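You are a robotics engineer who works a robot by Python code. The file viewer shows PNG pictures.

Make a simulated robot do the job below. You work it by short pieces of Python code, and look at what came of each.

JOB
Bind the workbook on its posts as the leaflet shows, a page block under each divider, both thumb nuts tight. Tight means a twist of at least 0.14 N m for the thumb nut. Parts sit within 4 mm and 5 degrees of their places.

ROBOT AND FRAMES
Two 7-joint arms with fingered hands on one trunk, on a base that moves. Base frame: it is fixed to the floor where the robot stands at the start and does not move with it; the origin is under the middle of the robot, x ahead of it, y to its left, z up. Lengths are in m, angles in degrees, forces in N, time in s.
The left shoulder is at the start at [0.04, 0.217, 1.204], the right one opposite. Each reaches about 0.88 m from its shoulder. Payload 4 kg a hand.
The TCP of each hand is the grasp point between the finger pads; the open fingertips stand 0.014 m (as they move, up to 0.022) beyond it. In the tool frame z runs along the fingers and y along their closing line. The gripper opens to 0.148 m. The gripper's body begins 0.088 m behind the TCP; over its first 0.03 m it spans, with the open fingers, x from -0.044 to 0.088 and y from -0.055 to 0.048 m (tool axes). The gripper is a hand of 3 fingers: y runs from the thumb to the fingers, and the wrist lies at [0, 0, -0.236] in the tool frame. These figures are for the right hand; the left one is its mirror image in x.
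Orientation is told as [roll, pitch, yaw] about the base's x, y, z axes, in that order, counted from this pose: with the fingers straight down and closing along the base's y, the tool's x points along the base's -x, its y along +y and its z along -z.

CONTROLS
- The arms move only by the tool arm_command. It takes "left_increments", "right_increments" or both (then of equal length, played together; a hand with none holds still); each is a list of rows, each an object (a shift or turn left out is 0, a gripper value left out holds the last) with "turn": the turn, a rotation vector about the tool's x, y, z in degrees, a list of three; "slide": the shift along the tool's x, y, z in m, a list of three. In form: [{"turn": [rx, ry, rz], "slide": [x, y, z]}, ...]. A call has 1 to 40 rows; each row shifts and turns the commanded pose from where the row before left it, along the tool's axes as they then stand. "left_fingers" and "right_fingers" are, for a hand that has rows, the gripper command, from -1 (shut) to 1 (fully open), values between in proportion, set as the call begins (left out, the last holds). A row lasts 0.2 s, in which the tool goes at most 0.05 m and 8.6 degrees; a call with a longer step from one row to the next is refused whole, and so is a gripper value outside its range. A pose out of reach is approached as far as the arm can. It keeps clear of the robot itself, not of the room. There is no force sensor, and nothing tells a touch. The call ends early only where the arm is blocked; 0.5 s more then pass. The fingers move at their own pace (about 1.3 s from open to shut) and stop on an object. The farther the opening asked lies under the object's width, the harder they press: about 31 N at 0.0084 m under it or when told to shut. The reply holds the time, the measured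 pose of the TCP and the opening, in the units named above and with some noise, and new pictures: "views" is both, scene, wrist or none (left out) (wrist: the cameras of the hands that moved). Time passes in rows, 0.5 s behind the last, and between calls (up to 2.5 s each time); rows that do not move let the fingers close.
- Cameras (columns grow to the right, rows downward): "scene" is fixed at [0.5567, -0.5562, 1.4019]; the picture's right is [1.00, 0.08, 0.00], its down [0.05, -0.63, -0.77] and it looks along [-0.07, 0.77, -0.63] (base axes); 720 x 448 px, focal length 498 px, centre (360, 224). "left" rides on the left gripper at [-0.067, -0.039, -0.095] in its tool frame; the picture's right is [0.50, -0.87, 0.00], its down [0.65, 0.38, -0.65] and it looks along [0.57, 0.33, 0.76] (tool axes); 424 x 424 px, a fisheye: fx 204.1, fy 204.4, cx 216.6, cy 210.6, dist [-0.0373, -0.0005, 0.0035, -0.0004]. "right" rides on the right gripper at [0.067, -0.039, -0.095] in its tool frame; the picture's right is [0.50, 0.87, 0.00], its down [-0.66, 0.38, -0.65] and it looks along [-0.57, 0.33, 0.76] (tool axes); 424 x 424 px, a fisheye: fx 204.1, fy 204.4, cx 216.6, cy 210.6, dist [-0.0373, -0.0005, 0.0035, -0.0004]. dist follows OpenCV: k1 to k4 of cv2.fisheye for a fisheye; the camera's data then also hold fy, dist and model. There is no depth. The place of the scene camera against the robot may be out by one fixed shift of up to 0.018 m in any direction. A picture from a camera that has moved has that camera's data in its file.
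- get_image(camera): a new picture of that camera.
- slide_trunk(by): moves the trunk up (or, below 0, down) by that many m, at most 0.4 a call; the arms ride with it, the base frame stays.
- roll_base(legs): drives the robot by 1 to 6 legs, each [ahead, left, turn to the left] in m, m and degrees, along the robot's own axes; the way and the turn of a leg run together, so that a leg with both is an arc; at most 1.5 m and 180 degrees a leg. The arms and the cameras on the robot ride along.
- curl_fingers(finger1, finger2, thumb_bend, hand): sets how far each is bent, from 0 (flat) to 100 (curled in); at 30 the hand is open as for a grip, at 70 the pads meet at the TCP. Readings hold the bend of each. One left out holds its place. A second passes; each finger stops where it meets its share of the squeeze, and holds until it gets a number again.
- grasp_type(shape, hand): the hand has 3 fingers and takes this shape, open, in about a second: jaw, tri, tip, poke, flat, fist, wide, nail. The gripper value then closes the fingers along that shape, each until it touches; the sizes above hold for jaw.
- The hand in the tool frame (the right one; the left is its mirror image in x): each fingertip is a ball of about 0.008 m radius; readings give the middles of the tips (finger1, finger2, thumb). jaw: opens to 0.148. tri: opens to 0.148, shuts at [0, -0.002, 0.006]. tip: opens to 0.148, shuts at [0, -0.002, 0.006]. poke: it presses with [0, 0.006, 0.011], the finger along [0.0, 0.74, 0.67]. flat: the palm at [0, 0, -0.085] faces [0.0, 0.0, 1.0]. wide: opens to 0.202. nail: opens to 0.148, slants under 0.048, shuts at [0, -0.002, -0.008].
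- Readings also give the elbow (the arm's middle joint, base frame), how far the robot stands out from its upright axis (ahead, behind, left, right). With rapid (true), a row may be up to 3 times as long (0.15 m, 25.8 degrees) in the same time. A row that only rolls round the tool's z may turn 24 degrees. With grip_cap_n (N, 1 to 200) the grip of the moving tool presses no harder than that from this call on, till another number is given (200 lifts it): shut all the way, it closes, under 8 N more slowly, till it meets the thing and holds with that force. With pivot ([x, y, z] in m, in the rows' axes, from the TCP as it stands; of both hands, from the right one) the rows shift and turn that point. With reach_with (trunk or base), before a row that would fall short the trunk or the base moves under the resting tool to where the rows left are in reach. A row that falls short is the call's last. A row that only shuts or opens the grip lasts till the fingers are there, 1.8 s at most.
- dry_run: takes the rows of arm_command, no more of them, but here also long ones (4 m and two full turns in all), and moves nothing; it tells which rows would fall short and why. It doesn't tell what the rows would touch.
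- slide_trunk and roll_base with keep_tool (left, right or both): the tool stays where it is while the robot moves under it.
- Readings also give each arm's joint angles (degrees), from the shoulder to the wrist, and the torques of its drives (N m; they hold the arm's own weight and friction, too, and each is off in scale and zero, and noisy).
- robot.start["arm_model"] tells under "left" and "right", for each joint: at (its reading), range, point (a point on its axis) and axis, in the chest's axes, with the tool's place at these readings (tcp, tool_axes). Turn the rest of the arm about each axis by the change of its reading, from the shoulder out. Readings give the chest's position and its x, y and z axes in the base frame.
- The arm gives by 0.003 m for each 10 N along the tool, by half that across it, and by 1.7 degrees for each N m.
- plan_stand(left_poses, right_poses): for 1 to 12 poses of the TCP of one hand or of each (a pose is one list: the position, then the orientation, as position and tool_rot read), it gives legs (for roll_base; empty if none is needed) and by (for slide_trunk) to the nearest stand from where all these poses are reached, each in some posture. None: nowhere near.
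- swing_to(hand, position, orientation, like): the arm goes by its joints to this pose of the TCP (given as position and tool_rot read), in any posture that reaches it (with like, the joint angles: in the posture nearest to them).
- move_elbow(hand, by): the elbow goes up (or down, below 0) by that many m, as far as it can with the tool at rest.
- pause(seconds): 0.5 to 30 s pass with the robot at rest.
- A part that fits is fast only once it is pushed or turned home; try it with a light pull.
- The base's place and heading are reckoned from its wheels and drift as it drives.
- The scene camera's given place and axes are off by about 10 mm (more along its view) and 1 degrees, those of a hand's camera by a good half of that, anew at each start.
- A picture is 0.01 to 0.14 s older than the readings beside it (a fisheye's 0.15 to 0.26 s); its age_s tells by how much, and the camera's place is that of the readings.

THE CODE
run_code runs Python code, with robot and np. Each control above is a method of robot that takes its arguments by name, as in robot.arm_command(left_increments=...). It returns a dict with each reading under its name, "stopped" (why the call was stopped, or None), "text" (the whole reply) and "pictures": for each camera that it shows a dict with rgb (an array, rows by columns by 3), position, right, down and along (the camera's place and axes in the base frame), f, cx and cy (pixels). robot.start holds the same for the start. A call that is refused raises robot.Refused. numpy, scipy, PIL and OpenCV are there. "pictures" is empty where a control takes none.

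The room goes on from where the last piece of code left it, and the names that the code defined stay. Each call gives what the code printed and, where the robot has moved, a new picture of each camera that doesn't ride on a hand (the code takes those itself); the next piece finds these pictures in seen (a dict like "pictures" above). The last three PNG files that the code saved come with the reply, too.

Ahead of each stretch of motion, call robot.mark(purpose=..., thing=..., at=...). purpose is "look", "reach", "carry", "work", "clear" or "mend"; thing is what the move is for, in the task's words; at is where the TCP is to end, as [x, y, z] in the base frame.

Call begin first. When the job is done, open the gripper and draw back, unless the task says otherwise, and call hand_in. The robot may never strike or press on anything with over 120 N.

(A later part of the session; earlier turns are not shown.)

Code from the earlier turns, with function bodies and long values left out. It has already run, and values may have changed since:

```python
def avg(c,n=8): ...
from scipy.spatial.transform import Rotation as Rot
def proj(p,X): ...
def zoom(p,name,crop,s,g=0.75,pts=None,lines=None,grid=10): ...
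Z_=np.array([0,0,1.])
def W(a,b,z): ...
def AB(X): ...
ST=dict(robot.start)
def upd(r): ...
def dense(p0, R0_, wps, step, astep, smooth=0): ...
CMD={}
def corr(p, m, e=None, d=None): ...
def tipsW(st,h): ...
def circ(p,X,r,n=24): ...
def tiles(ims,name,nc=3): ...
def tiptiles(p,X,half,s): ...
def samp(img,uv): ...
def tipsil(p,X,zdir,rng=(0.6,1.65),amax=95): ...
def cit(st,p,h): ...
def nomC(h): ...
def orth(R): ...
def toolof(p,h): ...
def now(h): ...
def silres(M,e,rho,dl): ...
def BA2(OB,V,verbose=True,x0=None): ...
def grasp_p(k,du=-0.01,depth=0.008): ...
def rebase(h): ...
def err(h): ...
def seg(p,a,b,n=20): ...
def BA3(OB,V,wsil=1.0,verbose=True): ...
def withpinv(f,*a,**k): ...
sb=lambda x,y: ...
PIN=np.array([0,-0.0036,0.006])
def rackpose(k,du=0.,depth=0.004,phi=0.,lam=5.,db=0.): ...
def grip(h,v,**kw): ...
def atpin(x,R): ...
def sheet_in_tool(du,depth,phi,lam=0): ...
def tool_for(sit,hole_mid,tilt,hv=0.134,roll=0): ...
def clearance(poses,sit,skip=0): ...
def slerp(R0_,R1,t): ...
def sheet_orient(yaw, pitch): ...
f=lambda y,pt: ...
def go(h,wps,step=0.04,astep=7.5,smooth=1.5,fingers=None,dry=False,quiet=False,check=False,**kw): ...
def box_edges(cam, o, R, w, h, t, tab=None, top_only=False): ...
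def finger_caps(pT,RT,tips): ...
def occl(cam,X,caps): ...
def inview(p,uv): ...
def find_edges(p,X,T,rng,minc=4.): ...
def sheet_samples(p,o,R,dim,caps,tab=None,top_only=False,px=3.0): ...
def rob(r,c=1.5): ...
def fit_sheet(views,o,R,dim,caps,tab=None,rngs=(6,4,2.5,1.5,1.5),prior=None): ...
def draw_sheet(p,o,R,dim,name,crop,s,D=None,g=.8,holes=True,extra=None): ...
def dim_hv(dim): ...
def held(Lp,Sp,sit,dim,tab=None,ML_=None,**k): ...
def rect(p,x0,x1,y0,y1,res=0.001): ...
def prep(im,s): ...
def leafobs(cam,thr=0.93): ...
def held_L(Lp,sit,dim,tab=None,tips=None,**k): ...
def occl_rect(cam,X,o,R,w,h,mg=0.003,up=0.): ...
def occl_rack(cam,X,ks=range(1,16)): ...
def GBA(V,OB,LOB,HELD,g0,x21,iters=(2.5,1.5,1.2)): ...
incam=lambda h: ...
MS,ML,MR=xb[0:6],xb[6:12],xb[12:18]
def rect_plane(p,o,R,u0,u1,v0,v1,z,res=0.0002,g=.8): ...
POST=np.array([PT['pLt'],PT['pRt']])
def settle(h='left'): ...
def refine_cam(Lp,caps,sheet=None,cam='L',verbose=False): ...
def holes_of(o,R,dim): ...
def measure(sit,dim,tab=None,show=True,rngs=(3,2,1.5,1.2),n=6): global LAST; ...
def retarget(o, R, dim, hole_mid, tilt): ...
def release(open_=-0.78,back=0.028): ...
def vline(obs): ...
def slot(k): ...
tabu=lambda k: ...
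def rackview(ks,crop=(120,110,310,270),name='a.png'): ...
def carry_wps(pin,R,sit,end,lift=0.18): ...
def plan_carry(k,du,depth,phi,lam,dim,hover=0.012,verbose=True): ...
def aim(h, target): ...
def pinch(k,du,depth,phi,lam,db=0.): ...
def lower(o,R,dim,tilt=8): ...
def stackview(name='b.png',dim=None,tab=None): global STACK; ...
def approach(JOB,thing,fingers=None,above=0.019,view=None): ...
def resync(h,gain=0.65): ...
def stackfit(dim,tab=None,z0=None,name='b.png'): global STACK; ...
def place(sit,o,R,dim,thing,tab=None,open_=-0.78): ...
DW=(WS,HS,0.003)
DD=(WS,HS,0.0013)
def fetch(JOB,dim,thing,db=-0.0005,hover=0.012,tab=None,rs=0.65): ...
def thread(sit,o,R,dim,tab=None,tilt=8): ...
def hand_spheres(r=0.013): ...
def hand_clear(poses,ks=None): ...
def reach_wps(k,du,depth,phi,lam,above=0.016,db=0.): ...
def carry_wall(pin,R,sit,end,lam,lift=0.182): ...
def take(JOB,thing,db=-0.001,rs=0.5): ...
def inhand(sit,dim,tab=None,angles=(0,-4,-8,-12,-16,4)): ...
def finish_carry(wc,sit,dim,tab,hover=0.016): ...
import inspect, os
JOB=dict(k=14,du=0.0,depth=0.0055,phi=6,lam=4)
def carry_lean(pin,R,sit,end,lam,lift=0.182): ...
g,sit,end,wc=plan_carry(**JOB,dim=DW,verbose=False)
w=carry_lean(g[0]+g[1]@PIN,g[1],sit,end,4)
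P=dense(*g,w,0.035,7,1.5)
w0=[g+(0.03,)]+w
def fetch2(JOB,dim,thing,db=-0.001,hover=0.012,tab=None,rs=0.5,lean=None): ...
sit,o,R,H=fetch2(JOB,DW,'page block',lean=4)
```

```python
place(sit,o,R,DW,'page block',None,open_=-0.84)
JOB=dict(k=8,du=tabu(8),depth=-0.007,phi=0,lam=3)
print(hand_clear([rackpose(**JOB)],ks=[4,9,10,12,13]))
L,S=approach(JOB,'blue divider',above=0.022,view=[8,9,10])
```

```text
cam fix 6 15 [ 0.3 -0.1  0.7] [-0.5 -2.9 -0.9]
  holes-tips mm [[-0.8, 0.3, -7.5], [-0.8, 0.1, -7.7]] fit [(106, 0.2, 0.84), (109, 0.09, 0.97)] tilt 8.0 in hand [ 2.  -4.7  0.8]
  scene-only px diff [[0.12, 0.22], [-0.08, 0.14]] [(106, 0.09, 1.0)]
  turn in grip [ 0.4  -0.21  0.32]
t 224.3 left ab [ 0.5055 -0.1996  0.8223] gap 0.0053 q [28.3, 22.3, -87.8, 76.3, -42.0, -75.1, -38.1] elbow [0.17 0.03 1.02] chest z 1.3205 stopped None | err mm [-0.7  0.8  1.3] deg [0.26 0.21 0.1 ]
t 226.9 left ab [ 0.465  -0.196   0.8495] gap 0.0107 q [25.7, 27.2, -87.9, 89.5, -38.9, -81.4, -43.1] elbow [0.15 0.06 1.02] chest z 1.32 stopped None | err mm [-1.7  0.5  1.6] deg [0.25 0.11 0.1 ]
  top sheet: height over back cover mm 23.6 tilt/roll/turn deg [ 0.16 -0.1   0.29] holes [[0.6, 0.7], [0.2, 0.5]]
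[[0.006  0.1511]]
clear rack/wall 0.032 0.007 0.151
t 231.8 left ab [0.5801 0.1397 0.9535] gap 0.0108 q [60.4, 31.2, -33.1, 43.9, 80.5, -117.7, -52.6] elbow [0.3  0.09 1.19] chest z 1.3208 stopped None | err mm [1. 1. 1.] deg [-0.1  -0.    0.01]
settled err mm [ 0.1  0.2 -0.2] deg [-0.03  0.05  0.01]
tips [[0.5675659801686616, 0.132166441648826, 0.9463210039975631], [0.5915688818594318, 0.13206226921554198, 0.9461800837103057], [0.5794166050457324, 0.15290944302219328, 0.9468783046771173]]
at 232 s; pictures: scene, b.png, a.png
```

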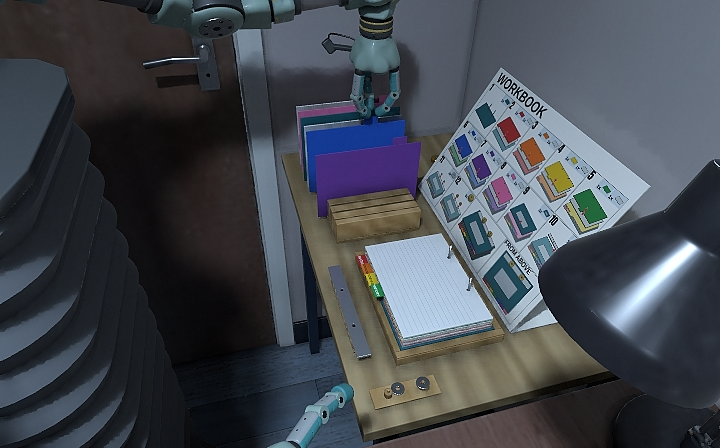

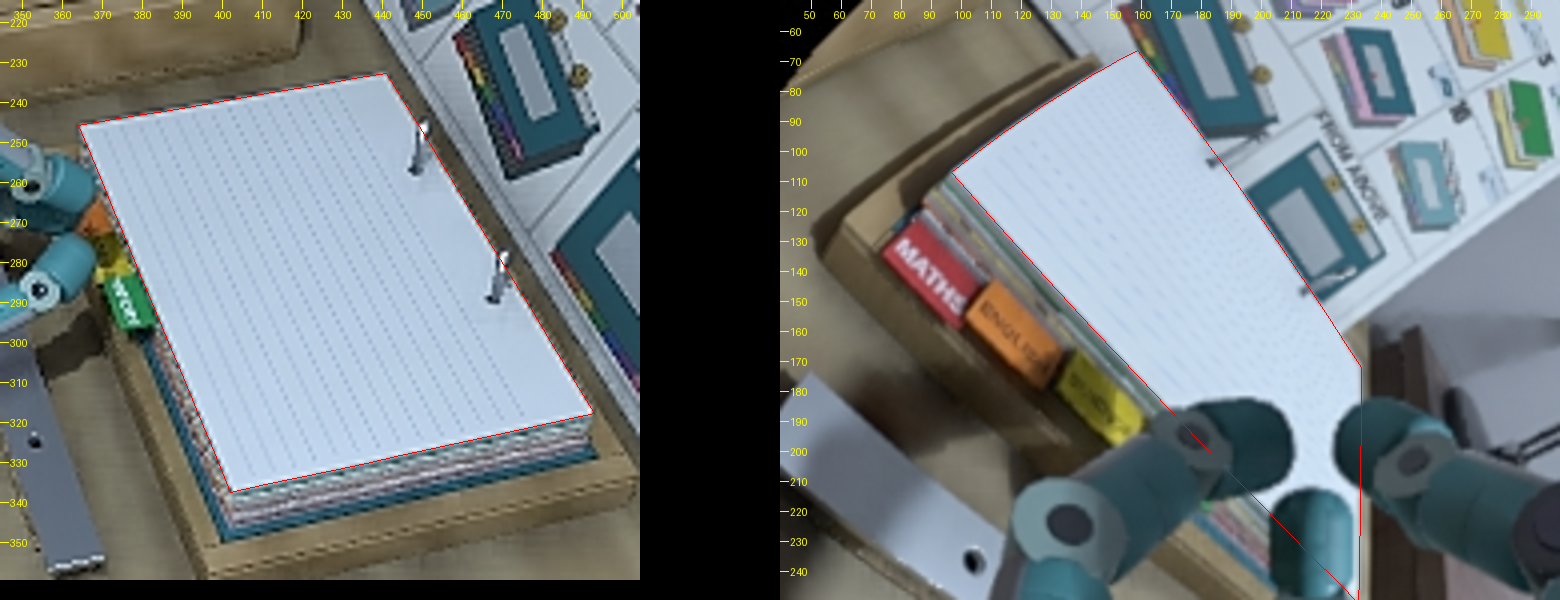

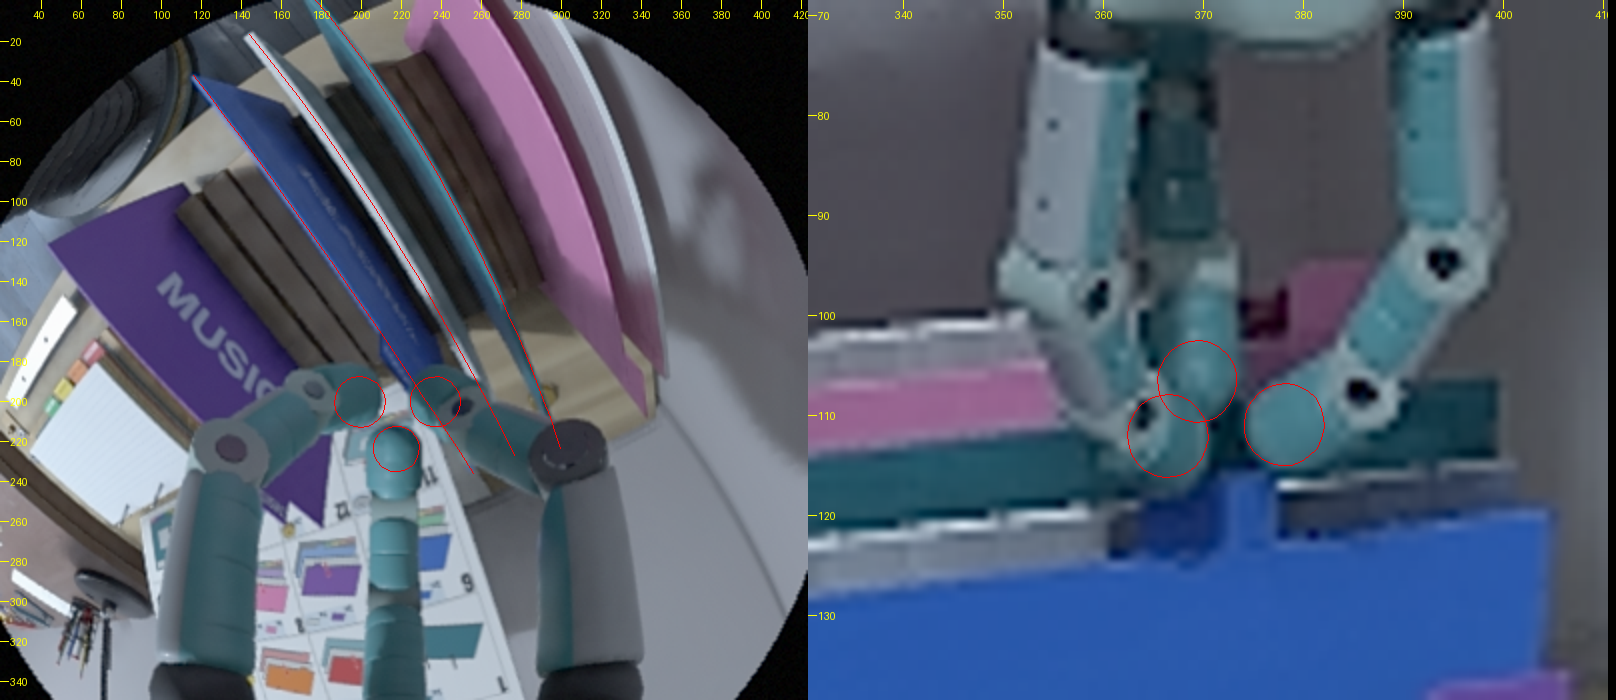

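```python
sit,o,R,H=fetch2(JOB,DD,'blue divider',tab=tabu(8))
```

```text
t 234.3 left ab [0.5778 0.1367 0.93  ] gap 0.0108 q [59.1, 30.3, -33.6, 41.7, 78.0, -113.2, -55.5] elbow [0.3  0.09 1.18] chest z 1.3208 stopped None | err mm [-1.3 -1.  -0.5] deg [-0.    0.2   0.01]
t 235.4 left ab [0.5778 0.137  0.9296] gap 0.0 q [59.1, 30.3, -33.6, 41.8, 78.0, -113.1, -55.5] elbow [0.3  0.09 1.18] chest z 1.3208 stopped None | err mm [-1.3 -0.7 -0.9] deg [-0.    0.2   0.01]
   tips [[-0.0056, 0.0036, 0.0041], [0.0054, 0.0041, 0.0048], [-0.0001, -0.008, 0.0059]] [71.0, 71.0, 70.0] tq [18.36, 5.06, 5.29, 4.42, -0.2, 0.15, -0.06]
32 every row is in reach
t 243.2 left ab [ 0.4912 -0.2313  0.8628] gap 0.0 q [31.1, 19.1, -90.9, 85.9, -25.8, -92.1, -43.5] elbow [0.19 0.01 1.02] chest z 1.3194 stopped None | err mm [-1.7  0.5  0.1] deg [-0.    0.1  -0.22]
  cam fix 6 6 [ 0.3 -1.  -0.1] [-0.4  0.6 -4.8]
  holes-tips mm [[-1.2, -5.1, 8.3], [-2.6, -5.3, 9.1]] fit [(110, 0.19, 1.0), (105, 0.24, 0.9)] tilt 9.3 in hand [-25.5  -2.   12.2]
  scene-only px diff [[-0.23, -0.08], [-0.33, -0.2]] [(109, 0.07, 1.0)]
at 243 s; pictures: scene, a.png
```

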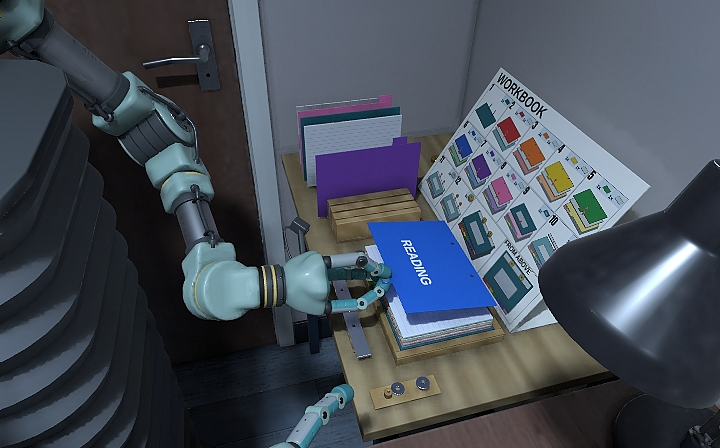

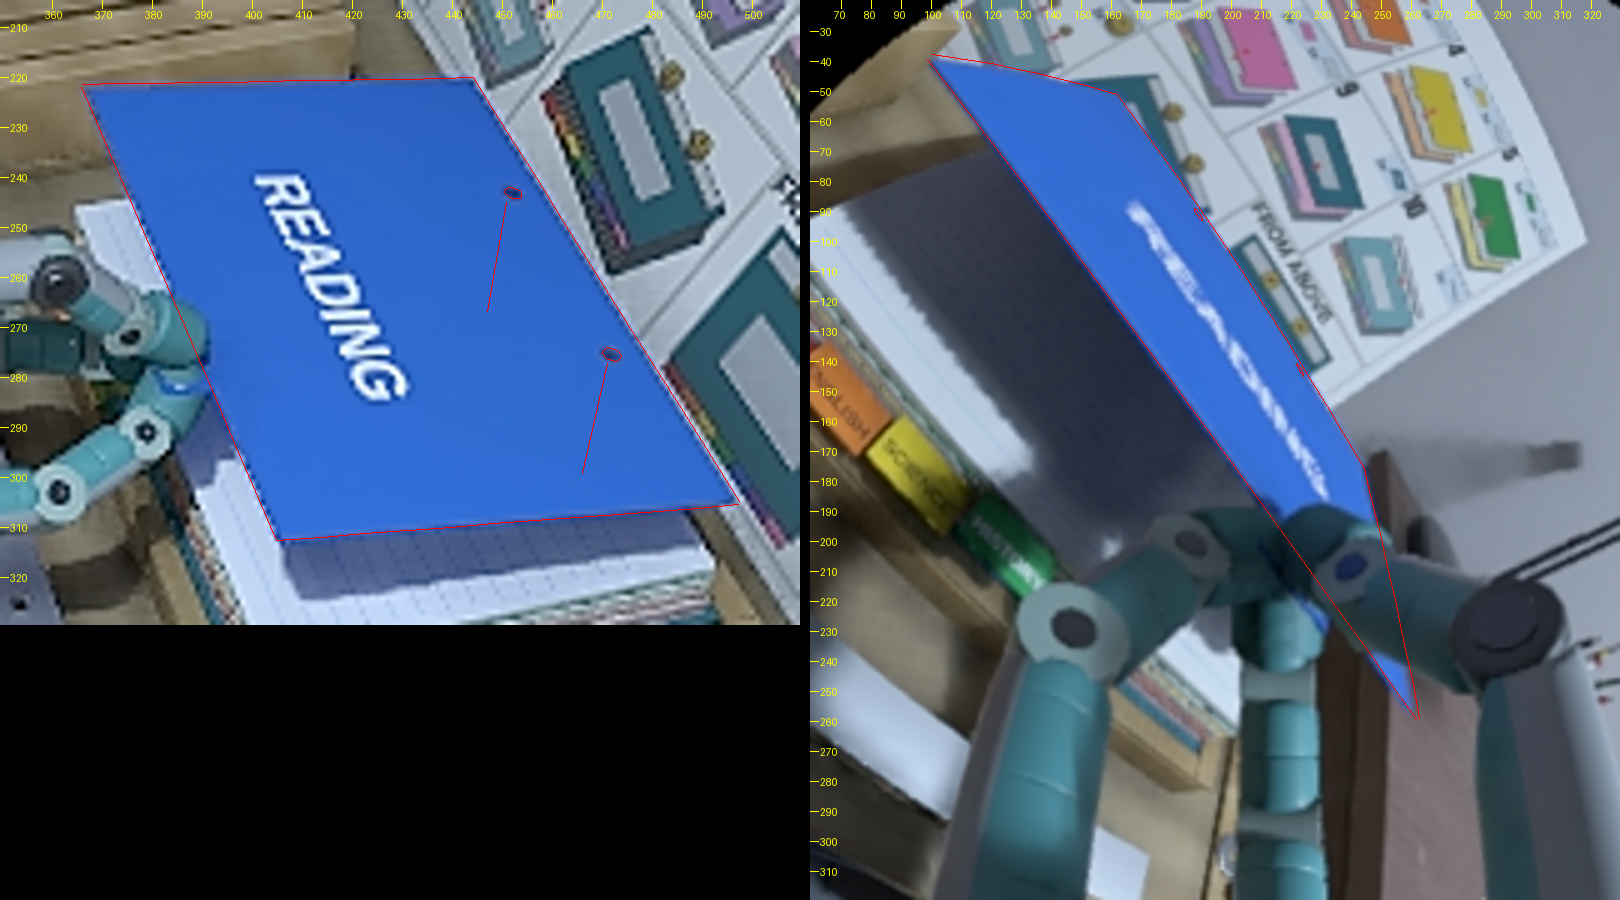

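```python
place(sit,o,R,DD,'blue divider',tabu(8),open_=-0.85)
for lam in (10,14,18,22,26):
    print(9,lam,[hand_clear([rackpose(9,0,d,0,lam)],ks=[4,10,12,13]).round(4)[0,0] for d in(0.003,0.004,0.005,0.006)])
for lam in (-8,-5,-2,0,2):
    print(13,lam,[hand_clear([rackpose(13,0,d,0,lam)],ks=[4,9,10,12]).round(4).tolist() for d in(0.005,0.006)])
```

```text
cam fix 6 17 [-0.6 -0.9  1.1] [-3.9 -2.4 -2.8]
  holes-tips mm [[1.1, 1.3, 4.0], [1.3, 1.1, 4.2]] fit [(110, 0.16, 1.0), (108, 0.24, 0.93)] tilt 7.9 in hand [-26.4  -2.6  13.9]
  scene-only px diff [[-0.42, -0.0], [-0.57, -0.02]] [(110, 0.09, 1.0)]
  cam fix 6 18 [-0.3  0.   0.6] [ 0.5 -2.  -0.1]
  holes-tips mm [[0.5, 0.6, -9.5], [0.5, 0.5, -9.6]] fit [(110, 0.08, 1.0), (105, 0.19, 0.96)] tilt 7.8 in hand [-28.   -1.8  14.4]
  scene-only px diff [[-0.08, -0.06], [-0.15, -0.16]] [(110, 0.07, 1.0)]
  turn in grip [ 0.02 -0.27 -0.03]
t 247.1 left ab [ 0.4909 -0.2306  0.8298] gap 0.0 q [29.3, 15.6, -91.5, 75.7, -30.2, -90.5, -37.9] elbow [ 0.18 -0.01  1.01] chest z 1.3194 stopped None | err mm [-2.2  0.2  0.1] deg [-0.07 -0.13 -0.03]
t 250.2 left ab [ 0.4515 -0.2328  0.8564] gap 0.0115 q [26.6, 19.0, -91.2, 88.0, -28.1, -97.8, -42.1] elbow [0.17 0.01 1.  ] chest z 1.3198 stopped None | err mm [-1.9 -0.8 -0.1] deg [-0.07 -0.03 -0.03]
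  top sheet: height over back cover mm 25.2 tilt/roll/turn deg [-0.08 -0.23 -0.34] holes [[-0.4, -0.4], [0.0, -0.5]]
9 10 [np.float64(-0.0036), np.float64(-0.0037), np.float64(-0.0037), np.float64(-0.0037)]
9 14 [np.float64(-0.0024), np.float64(-0.0027), np.float64(-0.0028), np.float64(-0.0028)]
9 18 [np.float64(-0.0012), np.float64(-0.0015), np.float64(-0.0017), np.float64(-0.0018)]
9 22 [np.float64(0.0002), np.float64(-0.0002), np.float64(-0.0005), np.float64(-0.0007)]
9 26 [np.float64(0.0016), np.float64(0.0011), np.float64(0.0008), np.float64(0.0005)]
13 -8 [[[0.0014, -0.0068]], [[0.0009, -0.0068]]]
13 -5 [[[0.0006, 0.0058]], [[0.0001, 0.0058]]]
13 -2 [[[-0.0002, 0.0185]], [[-0.0007, 0.0185]]]
13 0 [[[-0.0008, 0.0269]], [[-0.0012, 0.0269]]]
13 2 [[[-0.0013, 0.0354]], [[-0.0016, 0.0354]]]
at 250 s; pictures: scene, a.png, b.png
```

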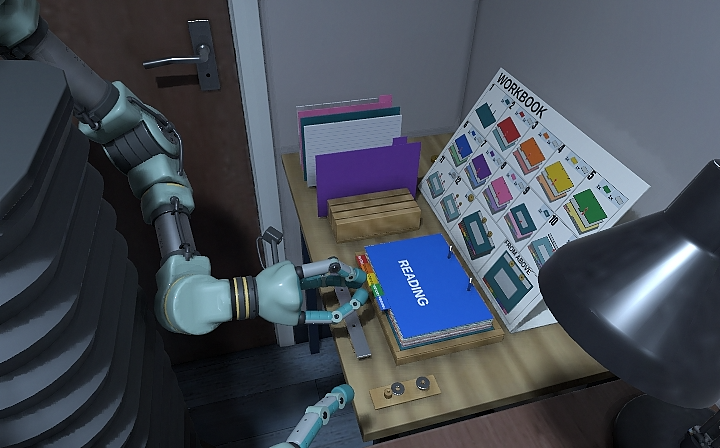

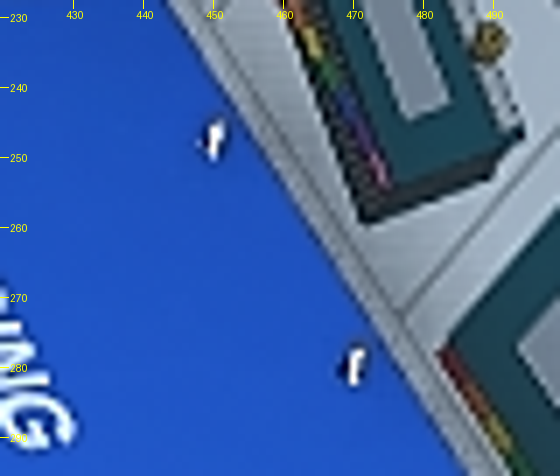

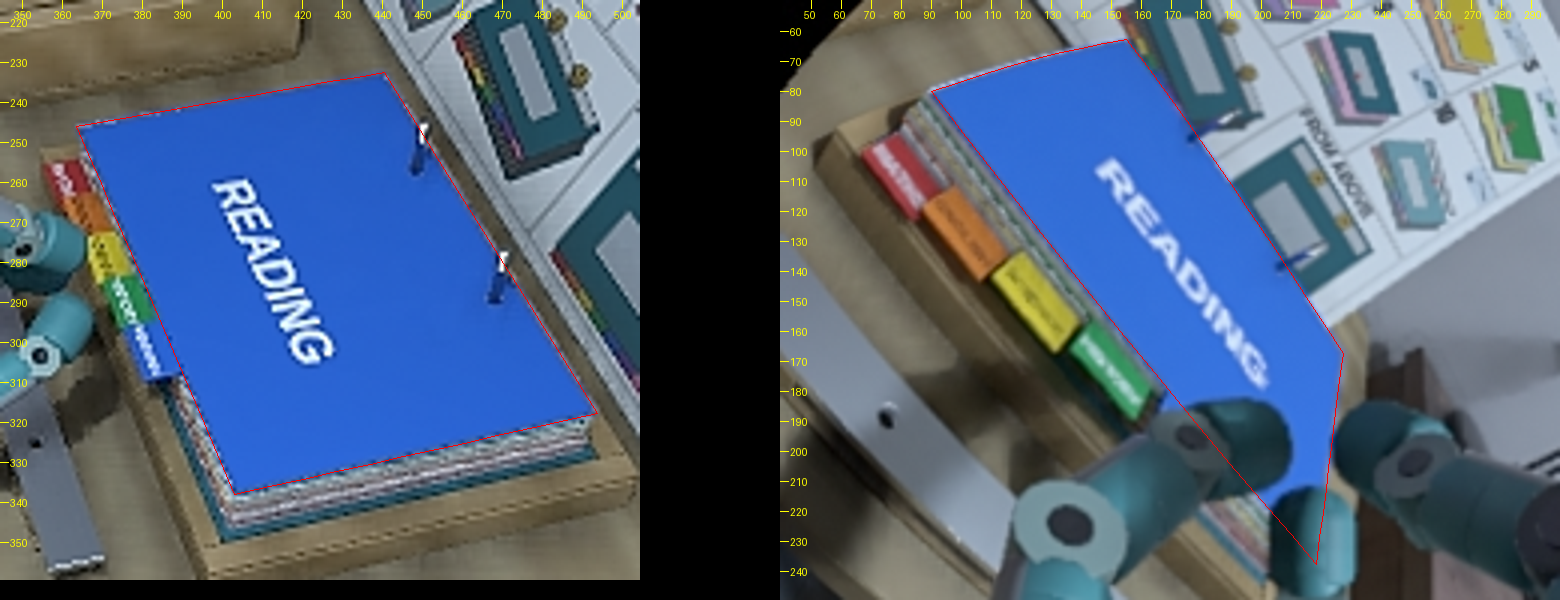

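```python
for phi in (0,3,5):
    JOB=dict(k=13,du=0.0,depth=0.0055,phi=phi,lam=0)
    w=reach_wps(**JOB,above=0.019)+[rackpose(**JOB)+(0.01,)]
    if go('left',w,smooth=2,dry=True): break
print(JOB)
L,S=approach(JOB,'page block',above=0.019,view=[10,12,13])
```

```text
25 left hand would fall short: row 23, 25 (row 23: the arm is stretched; short by 0.009 m and 1.0 degrees; the last pose is in reach with the trunk moved by -0.05 m; with reach_with the robot looks for a place from which the rows are in reach)
25 every row is in reach
{'k': 13, 'du': 0.0, 'depth': 0.0055, 'phi': 3, 'lam': 0}
clear rack/wall 0.022 0.007 0.027
t 256.0 left ab [0.5462 0.25   0.9365] gap 0.0115 q [63.3, 42.0, -46.7, 32.1, 90.5, -99.4, -74.9] elbow [0.27 0.15 1.21] chest z 1.3208 stopped None | err mm [-1.3 -0.6 -0.7] deg [-0.    0.1   0.01]
settled err mm [-1.7 -0.8 -1.8] deg [ 0.04 -0.02  0.03]
tips [[0.5348043530112665, 0.2426928003283536, 0.9292384126570785], [0.5581105673200087, 0.24228341450709717, 0.9298651325660711], [0.5452926386465248, 0.26272431299693483, 0.9307197514575237]]
at 256 s; pictures: scene, a.png
```

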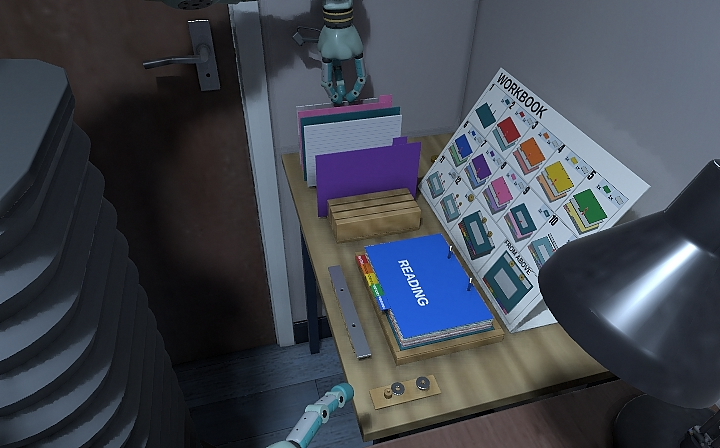

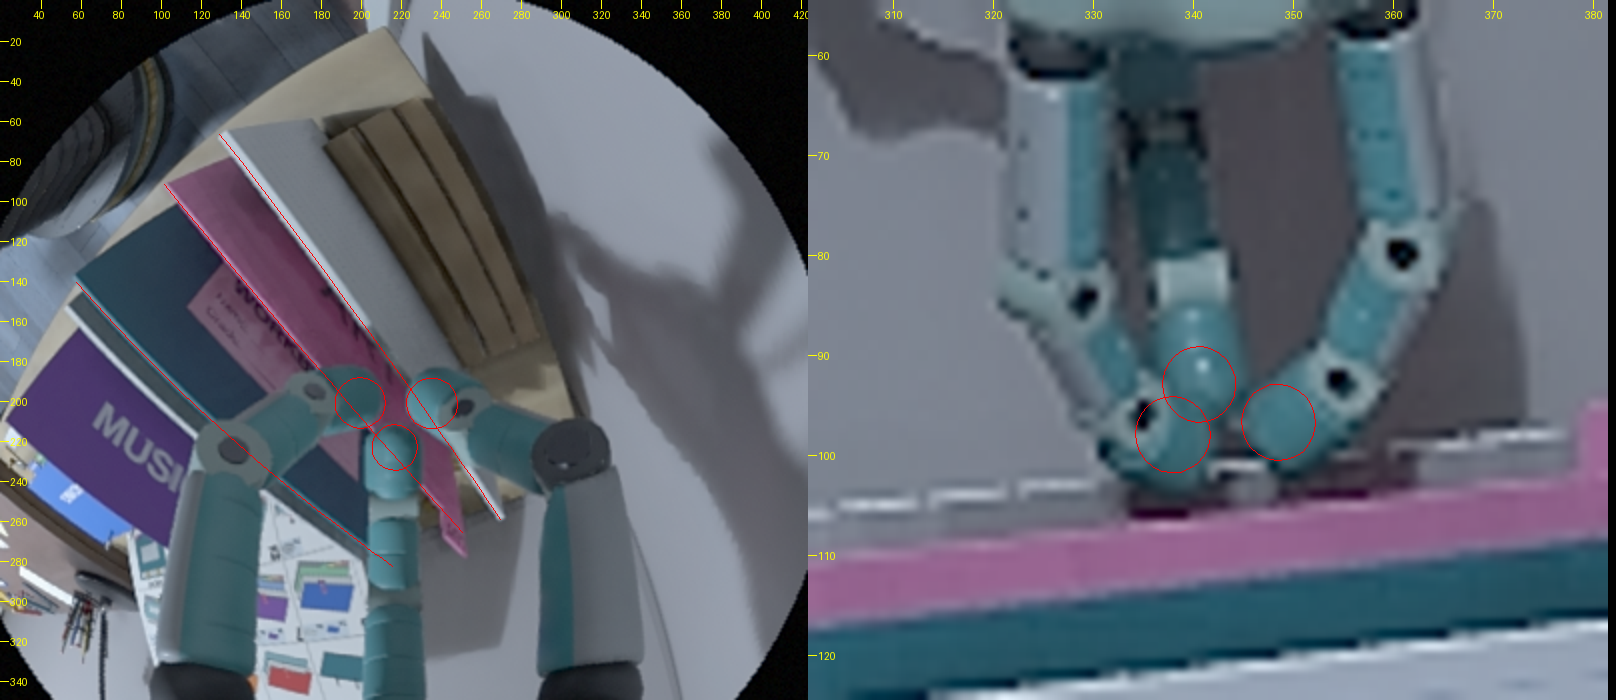

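```python
sit,o,R,H=fetch2(JOB,DW,'page block',db=0.0007)
```

```text
t 258.2 left ab [0.5469 0.2508 0.9181] gap 0.0115 q [64.0, 39.3, -46.8, 24.9, 88.1, -94.9, -80.5] elbow [0.28 0.13 1.21] chest z 1.3208 stopped None | err mm [-0.6 -0.5 -0.1] deg [-0.    0.1   0.11]
t 259.1 left ab [0.5472 0.2507 0.9174] gap 0.0017 q [64.0, 39.3, -46.8, 24.9, 88.2, -94.9, -80.5] elbow [0.28 0.13 1.21] chest z 1.3207 stopped None | err mm [-0.3 -0.6 -0.8] deg [-0.    0.1   0.11]
   tips [[-0.0056, 0.005, 0.0048], [0.0051, 0.0044, 0.0046], [0.0001, -0.0088, 0.0049]] [71.0, 71.0, 69.0] tq [17.14, 6.2, 4.54, 3.63, -0.23, 0.18, -0.01]
33 every row is in reach
t 266.9 left ab [ 0.5041 -0.2027  0.8613] gap 0.0021 q [24.5, 23.4, -77.9, 86.9, -38.3, -75.3, -52.1] elbow [0.16 0.03 1.01] chest z 1.3199 stopped None | err mm [-0.9 -1.3  0.4] deg [0.03 0.21 0.15]
  cam fix 6 14 [-1.2 -0.7  0.2] [-0.3  1.1 -2.9]
  holes-tips mm [[-1.6, -2.0, 7.0], [-0.8, -2.1, 8.2]] fit [(105, 0.15, 0.95), (102, 0.11, 0.93)] tilt 10.9 in hand [ 3.3 -4.4  0.4]
  scene-only px diff [[-0.22, -0.32], [-0.35, -0.52]] [(103, 0.12, 0.99)]
at 267 s; pictures: scene, a.png
```

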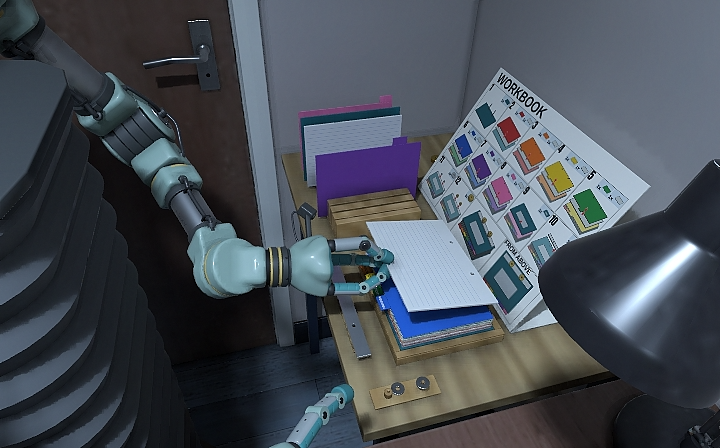

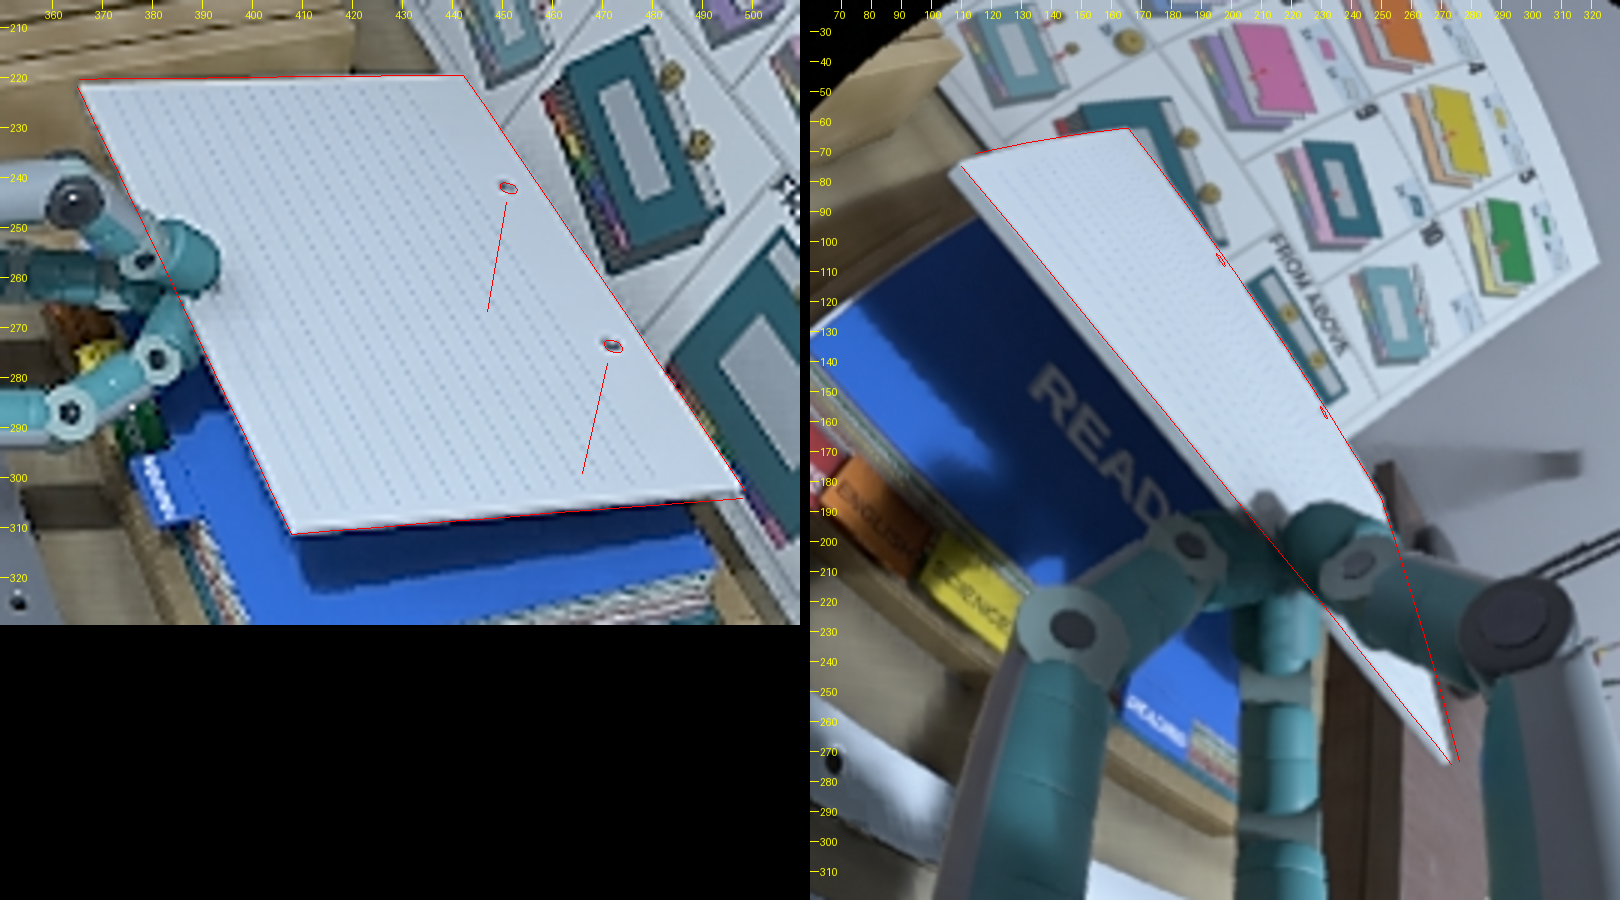

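```python
place(sit,o,R,DW,'page block',None,open_=-0.82)
JOB=dict(k=4,du=0.0,depth=0.007,phi=0,lam=0)
L,S=approach(JOB,'purple divider',above=0.020,view=[4,9,10])
```

```text
cam fix 6 14 [ 0.3 -0.8 -0.3] [-0.7  2.1 -3.7]
  holes-tips mm [[1.1, 0.9, 5.2], [1.1, 0.8, 5.2]] fit [(107, 0.15, 0.95), (104, 0.1, 0.92)] tilt 7.8 in hand [ 3.5 -4.   1.9]
  scene-only px diff [[-0.13, -0.3], [-0.31, -0.42]] [(105, 0.1, 0.99)]
  cam fix 5 14 [-0.5 -0.2  0.4] [-0.6 -2.4 -1.3]
  holes-tips mm [[-1.3, 2.4, -9.6], [-0.7, 2.3, -9.8]] fit [(67, 0.29, 0.75), (50, 0.07, 0.94)] tilt 8.0 in hand [ 1.4 -4.9  0.5]
  scene-only px diff [[1.65, -5.24], [1.97, -5.48]] [(109, 0.08, 1.0)]
  turn in grip [-0.05  0.07 -0.45]
Traceback (most recent call last):
  File "code97", line 1, in <module>
    place(sit,o,R,DW,'page block',None,open_=-0.82)
    ~~~~~^^^^^^^^^^^^^^^^^^^^^^^^^^^^^^^^^^^^^^^^^^
  File "code73", line 4, in place
    assert ok,'not threaded'
           ^^
AssertionError: not threaded
at 270 s; pictures: scene, a.png
```

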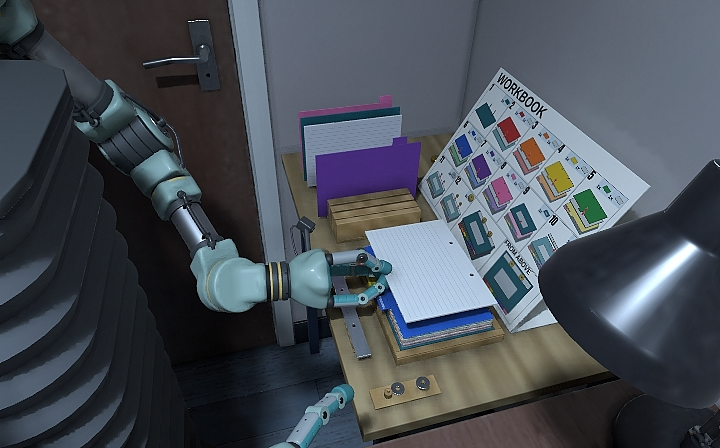

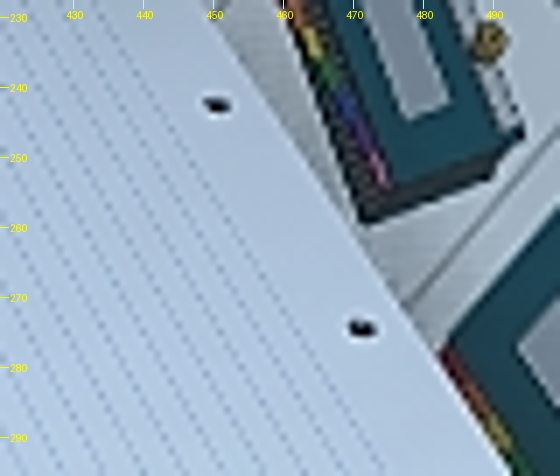

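```python
Lp=avg('left',8); Sp=avg('scene',8); pT,RT=toolof(Lp,'left'); caps=finger_caps(pT,RT,ST['left_fingertips'])
ps=corr(Sp,MS)
o0,R0=pT+RT@sit[0],RT@sit[1]
oS,RS_,D,iS=fit_sheet([(ps,1.)],o0,R0,DW,caps,None,rngs=(7,5,3,2,1.2))
pc=refine_cam(Lp,caps,(oS,RS_),verbose=True)
o1,R1,D,info=fit_sheet([(ps,1.),(pc,1.)],oS,RS_,DW,caps,None,rngs=(5,3,2,1.5,1.2))
for oo,RR in((oS,RS_),(o1,R1)):
    print((AB(holes_of(oo,RR,DW)-POST)*1000).round(1).tolist(),'tilt',np.degrees(np.arcsin(RR[2,1])).round(1),'roll',np.degrees(np.arcsin(RR[2,0])).round(1))
print(iS,info)
ex=[proj(ps,np.array([x,x-Z_*.052])) for x in POST]
tiles([draw_sheet(ps,o1,R1,DW,None,(350,205,510,330),5,None,extra=ex),draw_sheet(pc,o1,R1,DW,None,(60,20,330,320),3,None)],'a.png',2)
Rp=avg('right',6); zoom(corr(Rp,MR),'b.png',(0,0,424,424),3,0.8)
```

```text
  cam fix 6 14 [-0.5 -0.2  0.4] [-0.7 -2.6 -1.5]
[[-2.9, -7.1, 7.6], [0.0, -7.1, 3.8]] tilt 2.7 roll -2.8
[[-2.8, -7.0, 7.5], [0.1, -7.0, 3.6]] tilt 2.6 roll -2.8
[(114, 0.1, 0.93)] [(114, 0.1, 0.95), (62, 0.47, 0.73)]
at 270 s; pictures: a.png, b.png
```

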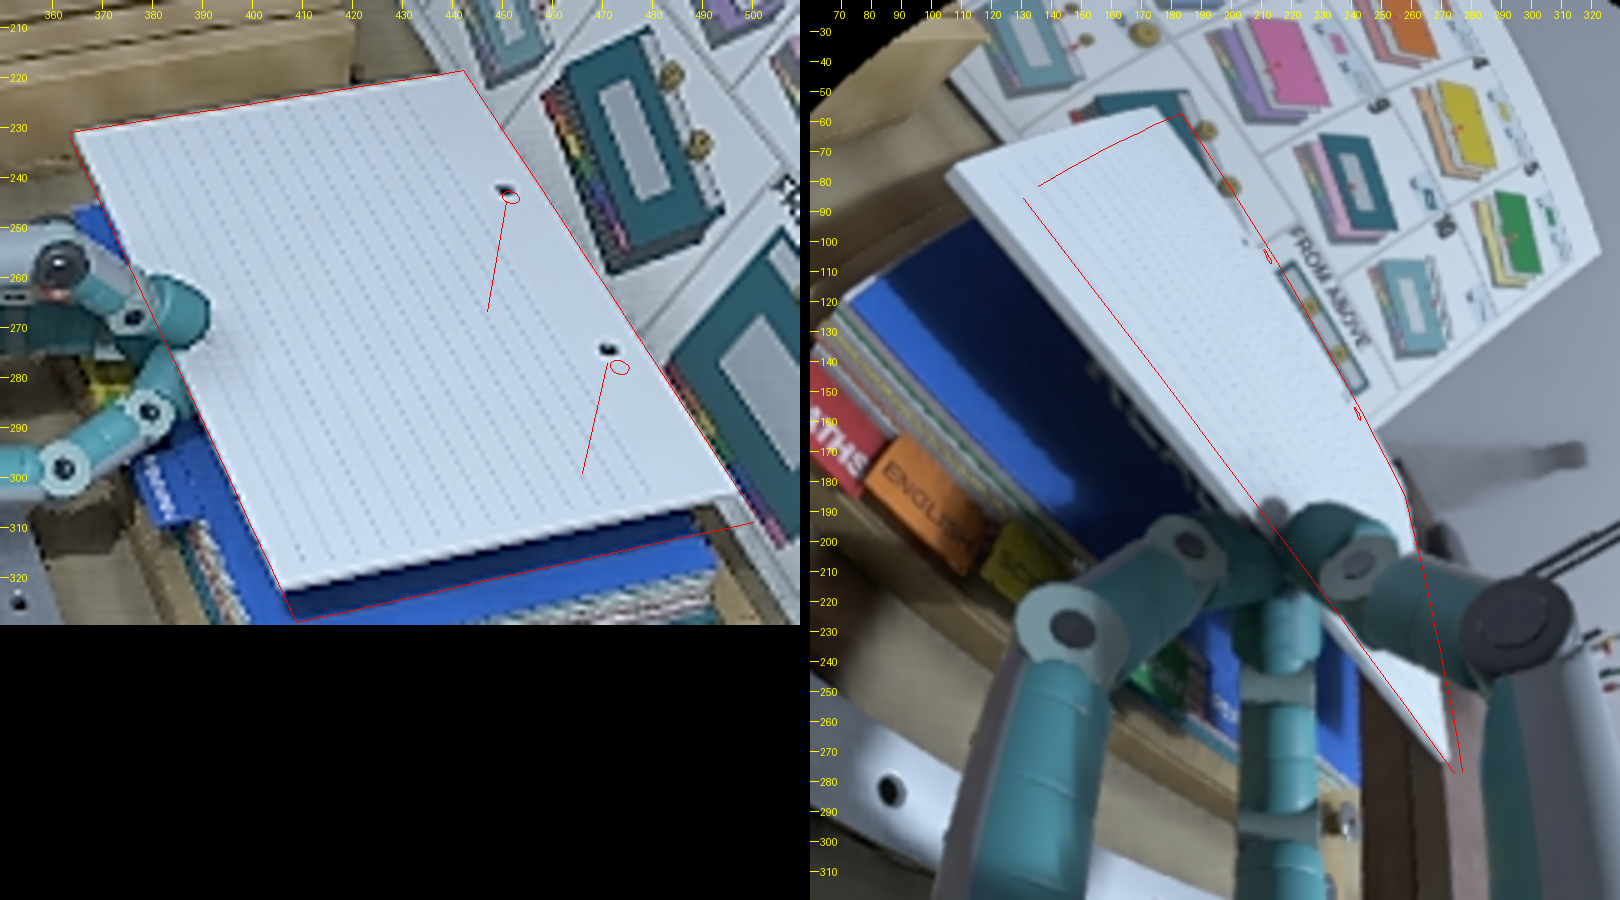

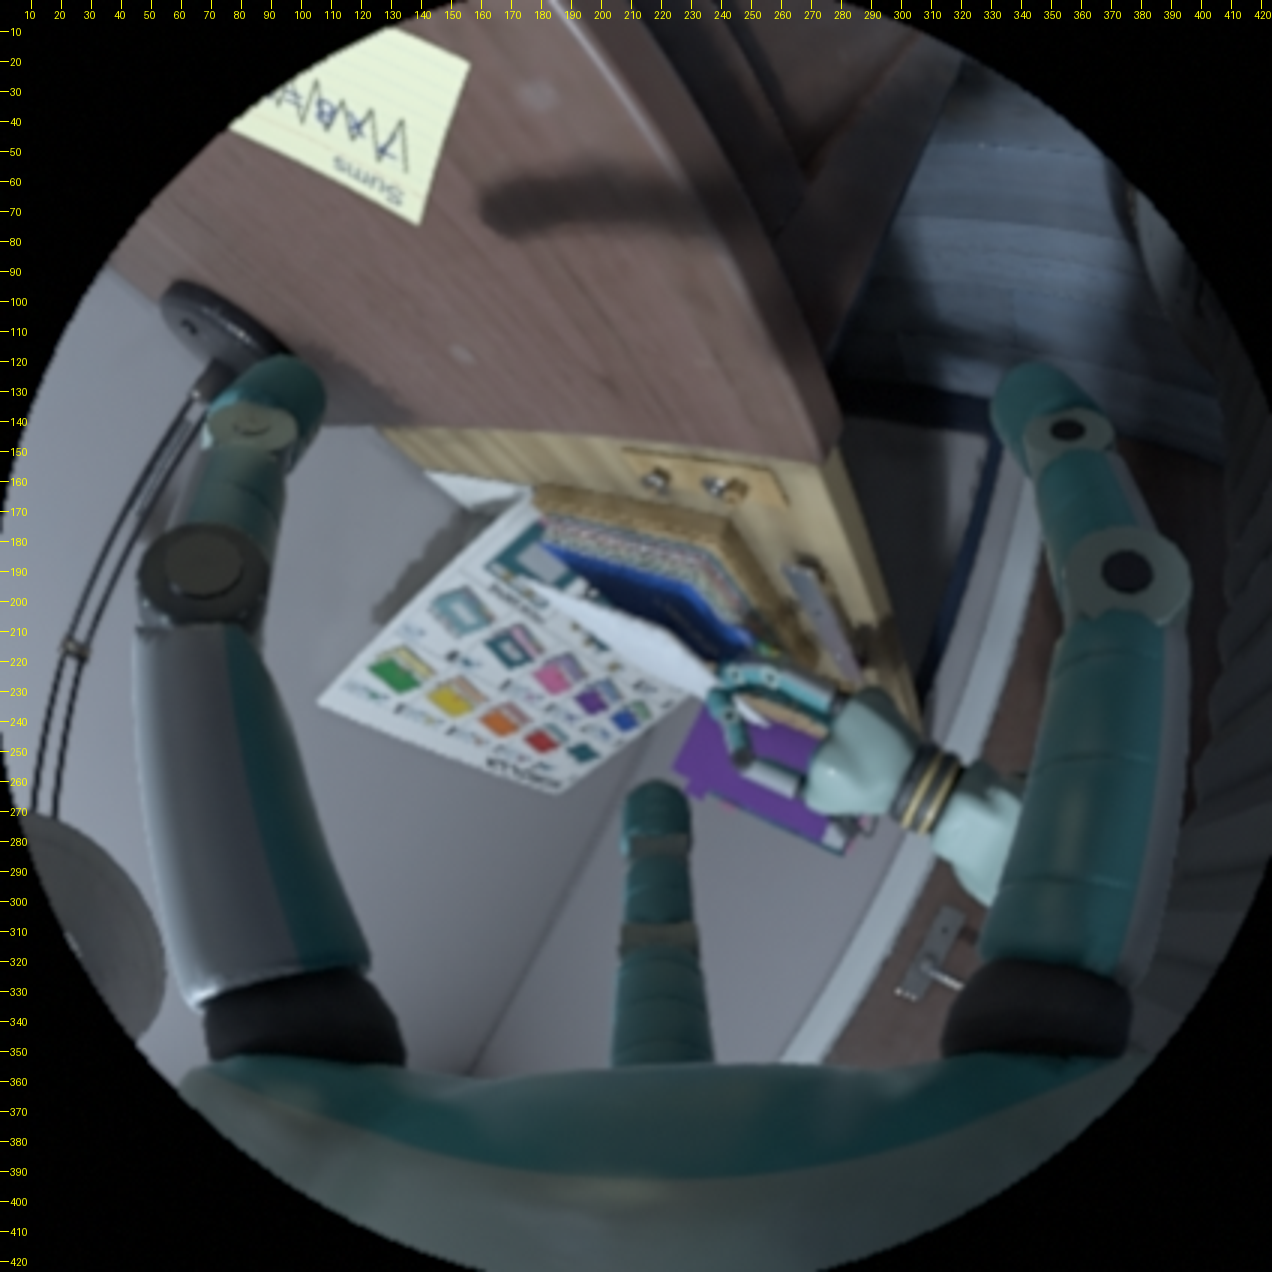

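```python
best=None
for a in (-6,-5,-4,4,5,6):
    dR=Rot.from_euler('x',a,degrees=True).as_matrix(); Rts=sit[1]@dR; oo=PIN+Rts@(sit[1].T@(sit[0]-PIN))
    o1,R1,D,info=fit_sheet([(ps,1.),(pc,1.)],pT+RT@oo,RT@Rts,DW,caps,None,rngs=(3,2,1.5,1.2))
    sc_=sum(i[0]*i[2] for i in info)
    print(a,(AB(holes_of(o1,R1,DW)-POST)*1000).round(1).tolist(),'tilt',np.degrees(np.arcsin(R1[2,1])).round(1),'roll',np.degrees(np.arcsin(R1[2,0])).round(1),info)
    if best is None or sc_>best[0]: best=(sc_,o1,R1)
_,o1,R1=best
tiles([draw_sheet(ps,o1,R1,DW,None,(350,205,510,330),5,None,extra=ex),draw_sheet(pc,o1,R1,DW,None,(60,20,330,320),3,None)],'a.png',2)
draw_sheet(ps,o1,R1,DW,'b.png',(435,232,485,284),18,None,extra=ex)
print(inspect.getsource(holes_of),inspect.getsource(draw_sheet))
```

```text
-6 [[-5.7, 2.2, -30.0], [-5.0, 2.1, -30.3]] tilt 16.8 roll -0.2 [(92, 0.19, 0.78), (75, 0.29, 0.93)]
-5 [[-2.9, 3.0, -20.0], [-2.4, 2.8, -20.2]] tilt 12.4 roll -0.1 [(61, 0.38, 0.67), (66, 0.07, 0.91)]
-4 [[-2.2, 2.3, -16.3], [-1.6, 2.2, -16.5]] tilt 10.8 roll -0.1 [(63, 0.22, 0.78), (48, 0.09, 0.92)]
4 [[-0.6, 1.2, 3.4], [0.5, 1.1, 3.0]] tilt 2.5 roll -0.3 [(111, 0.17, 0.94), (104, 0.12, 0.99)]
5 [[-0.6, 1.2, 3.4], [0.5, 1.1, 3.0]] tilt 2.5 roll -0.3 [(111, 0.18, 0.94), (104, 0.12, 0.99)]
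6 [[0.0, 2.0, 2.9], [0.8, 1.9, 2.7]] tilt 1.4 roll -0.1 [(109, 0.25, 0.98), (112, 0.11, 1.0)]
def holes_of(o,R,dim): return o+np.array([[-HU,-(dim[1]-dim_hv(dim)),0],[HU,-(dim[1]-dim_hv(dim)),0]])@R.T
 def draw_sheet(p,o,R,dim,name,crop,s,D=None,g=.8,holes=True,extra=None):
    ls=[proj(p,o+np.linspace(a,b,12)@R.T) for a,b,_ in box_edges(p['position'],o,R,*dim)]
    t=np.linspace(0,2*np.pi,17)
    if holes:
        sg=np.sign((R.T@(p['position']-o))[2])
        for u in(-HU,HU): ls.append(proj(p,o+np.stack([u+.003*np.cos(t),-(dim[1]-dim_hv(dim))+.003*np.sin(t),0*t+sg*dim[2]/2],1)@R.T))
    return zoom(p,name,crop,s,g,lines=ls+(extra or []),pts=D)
at 270 s; pictures: a.png, b.png
```

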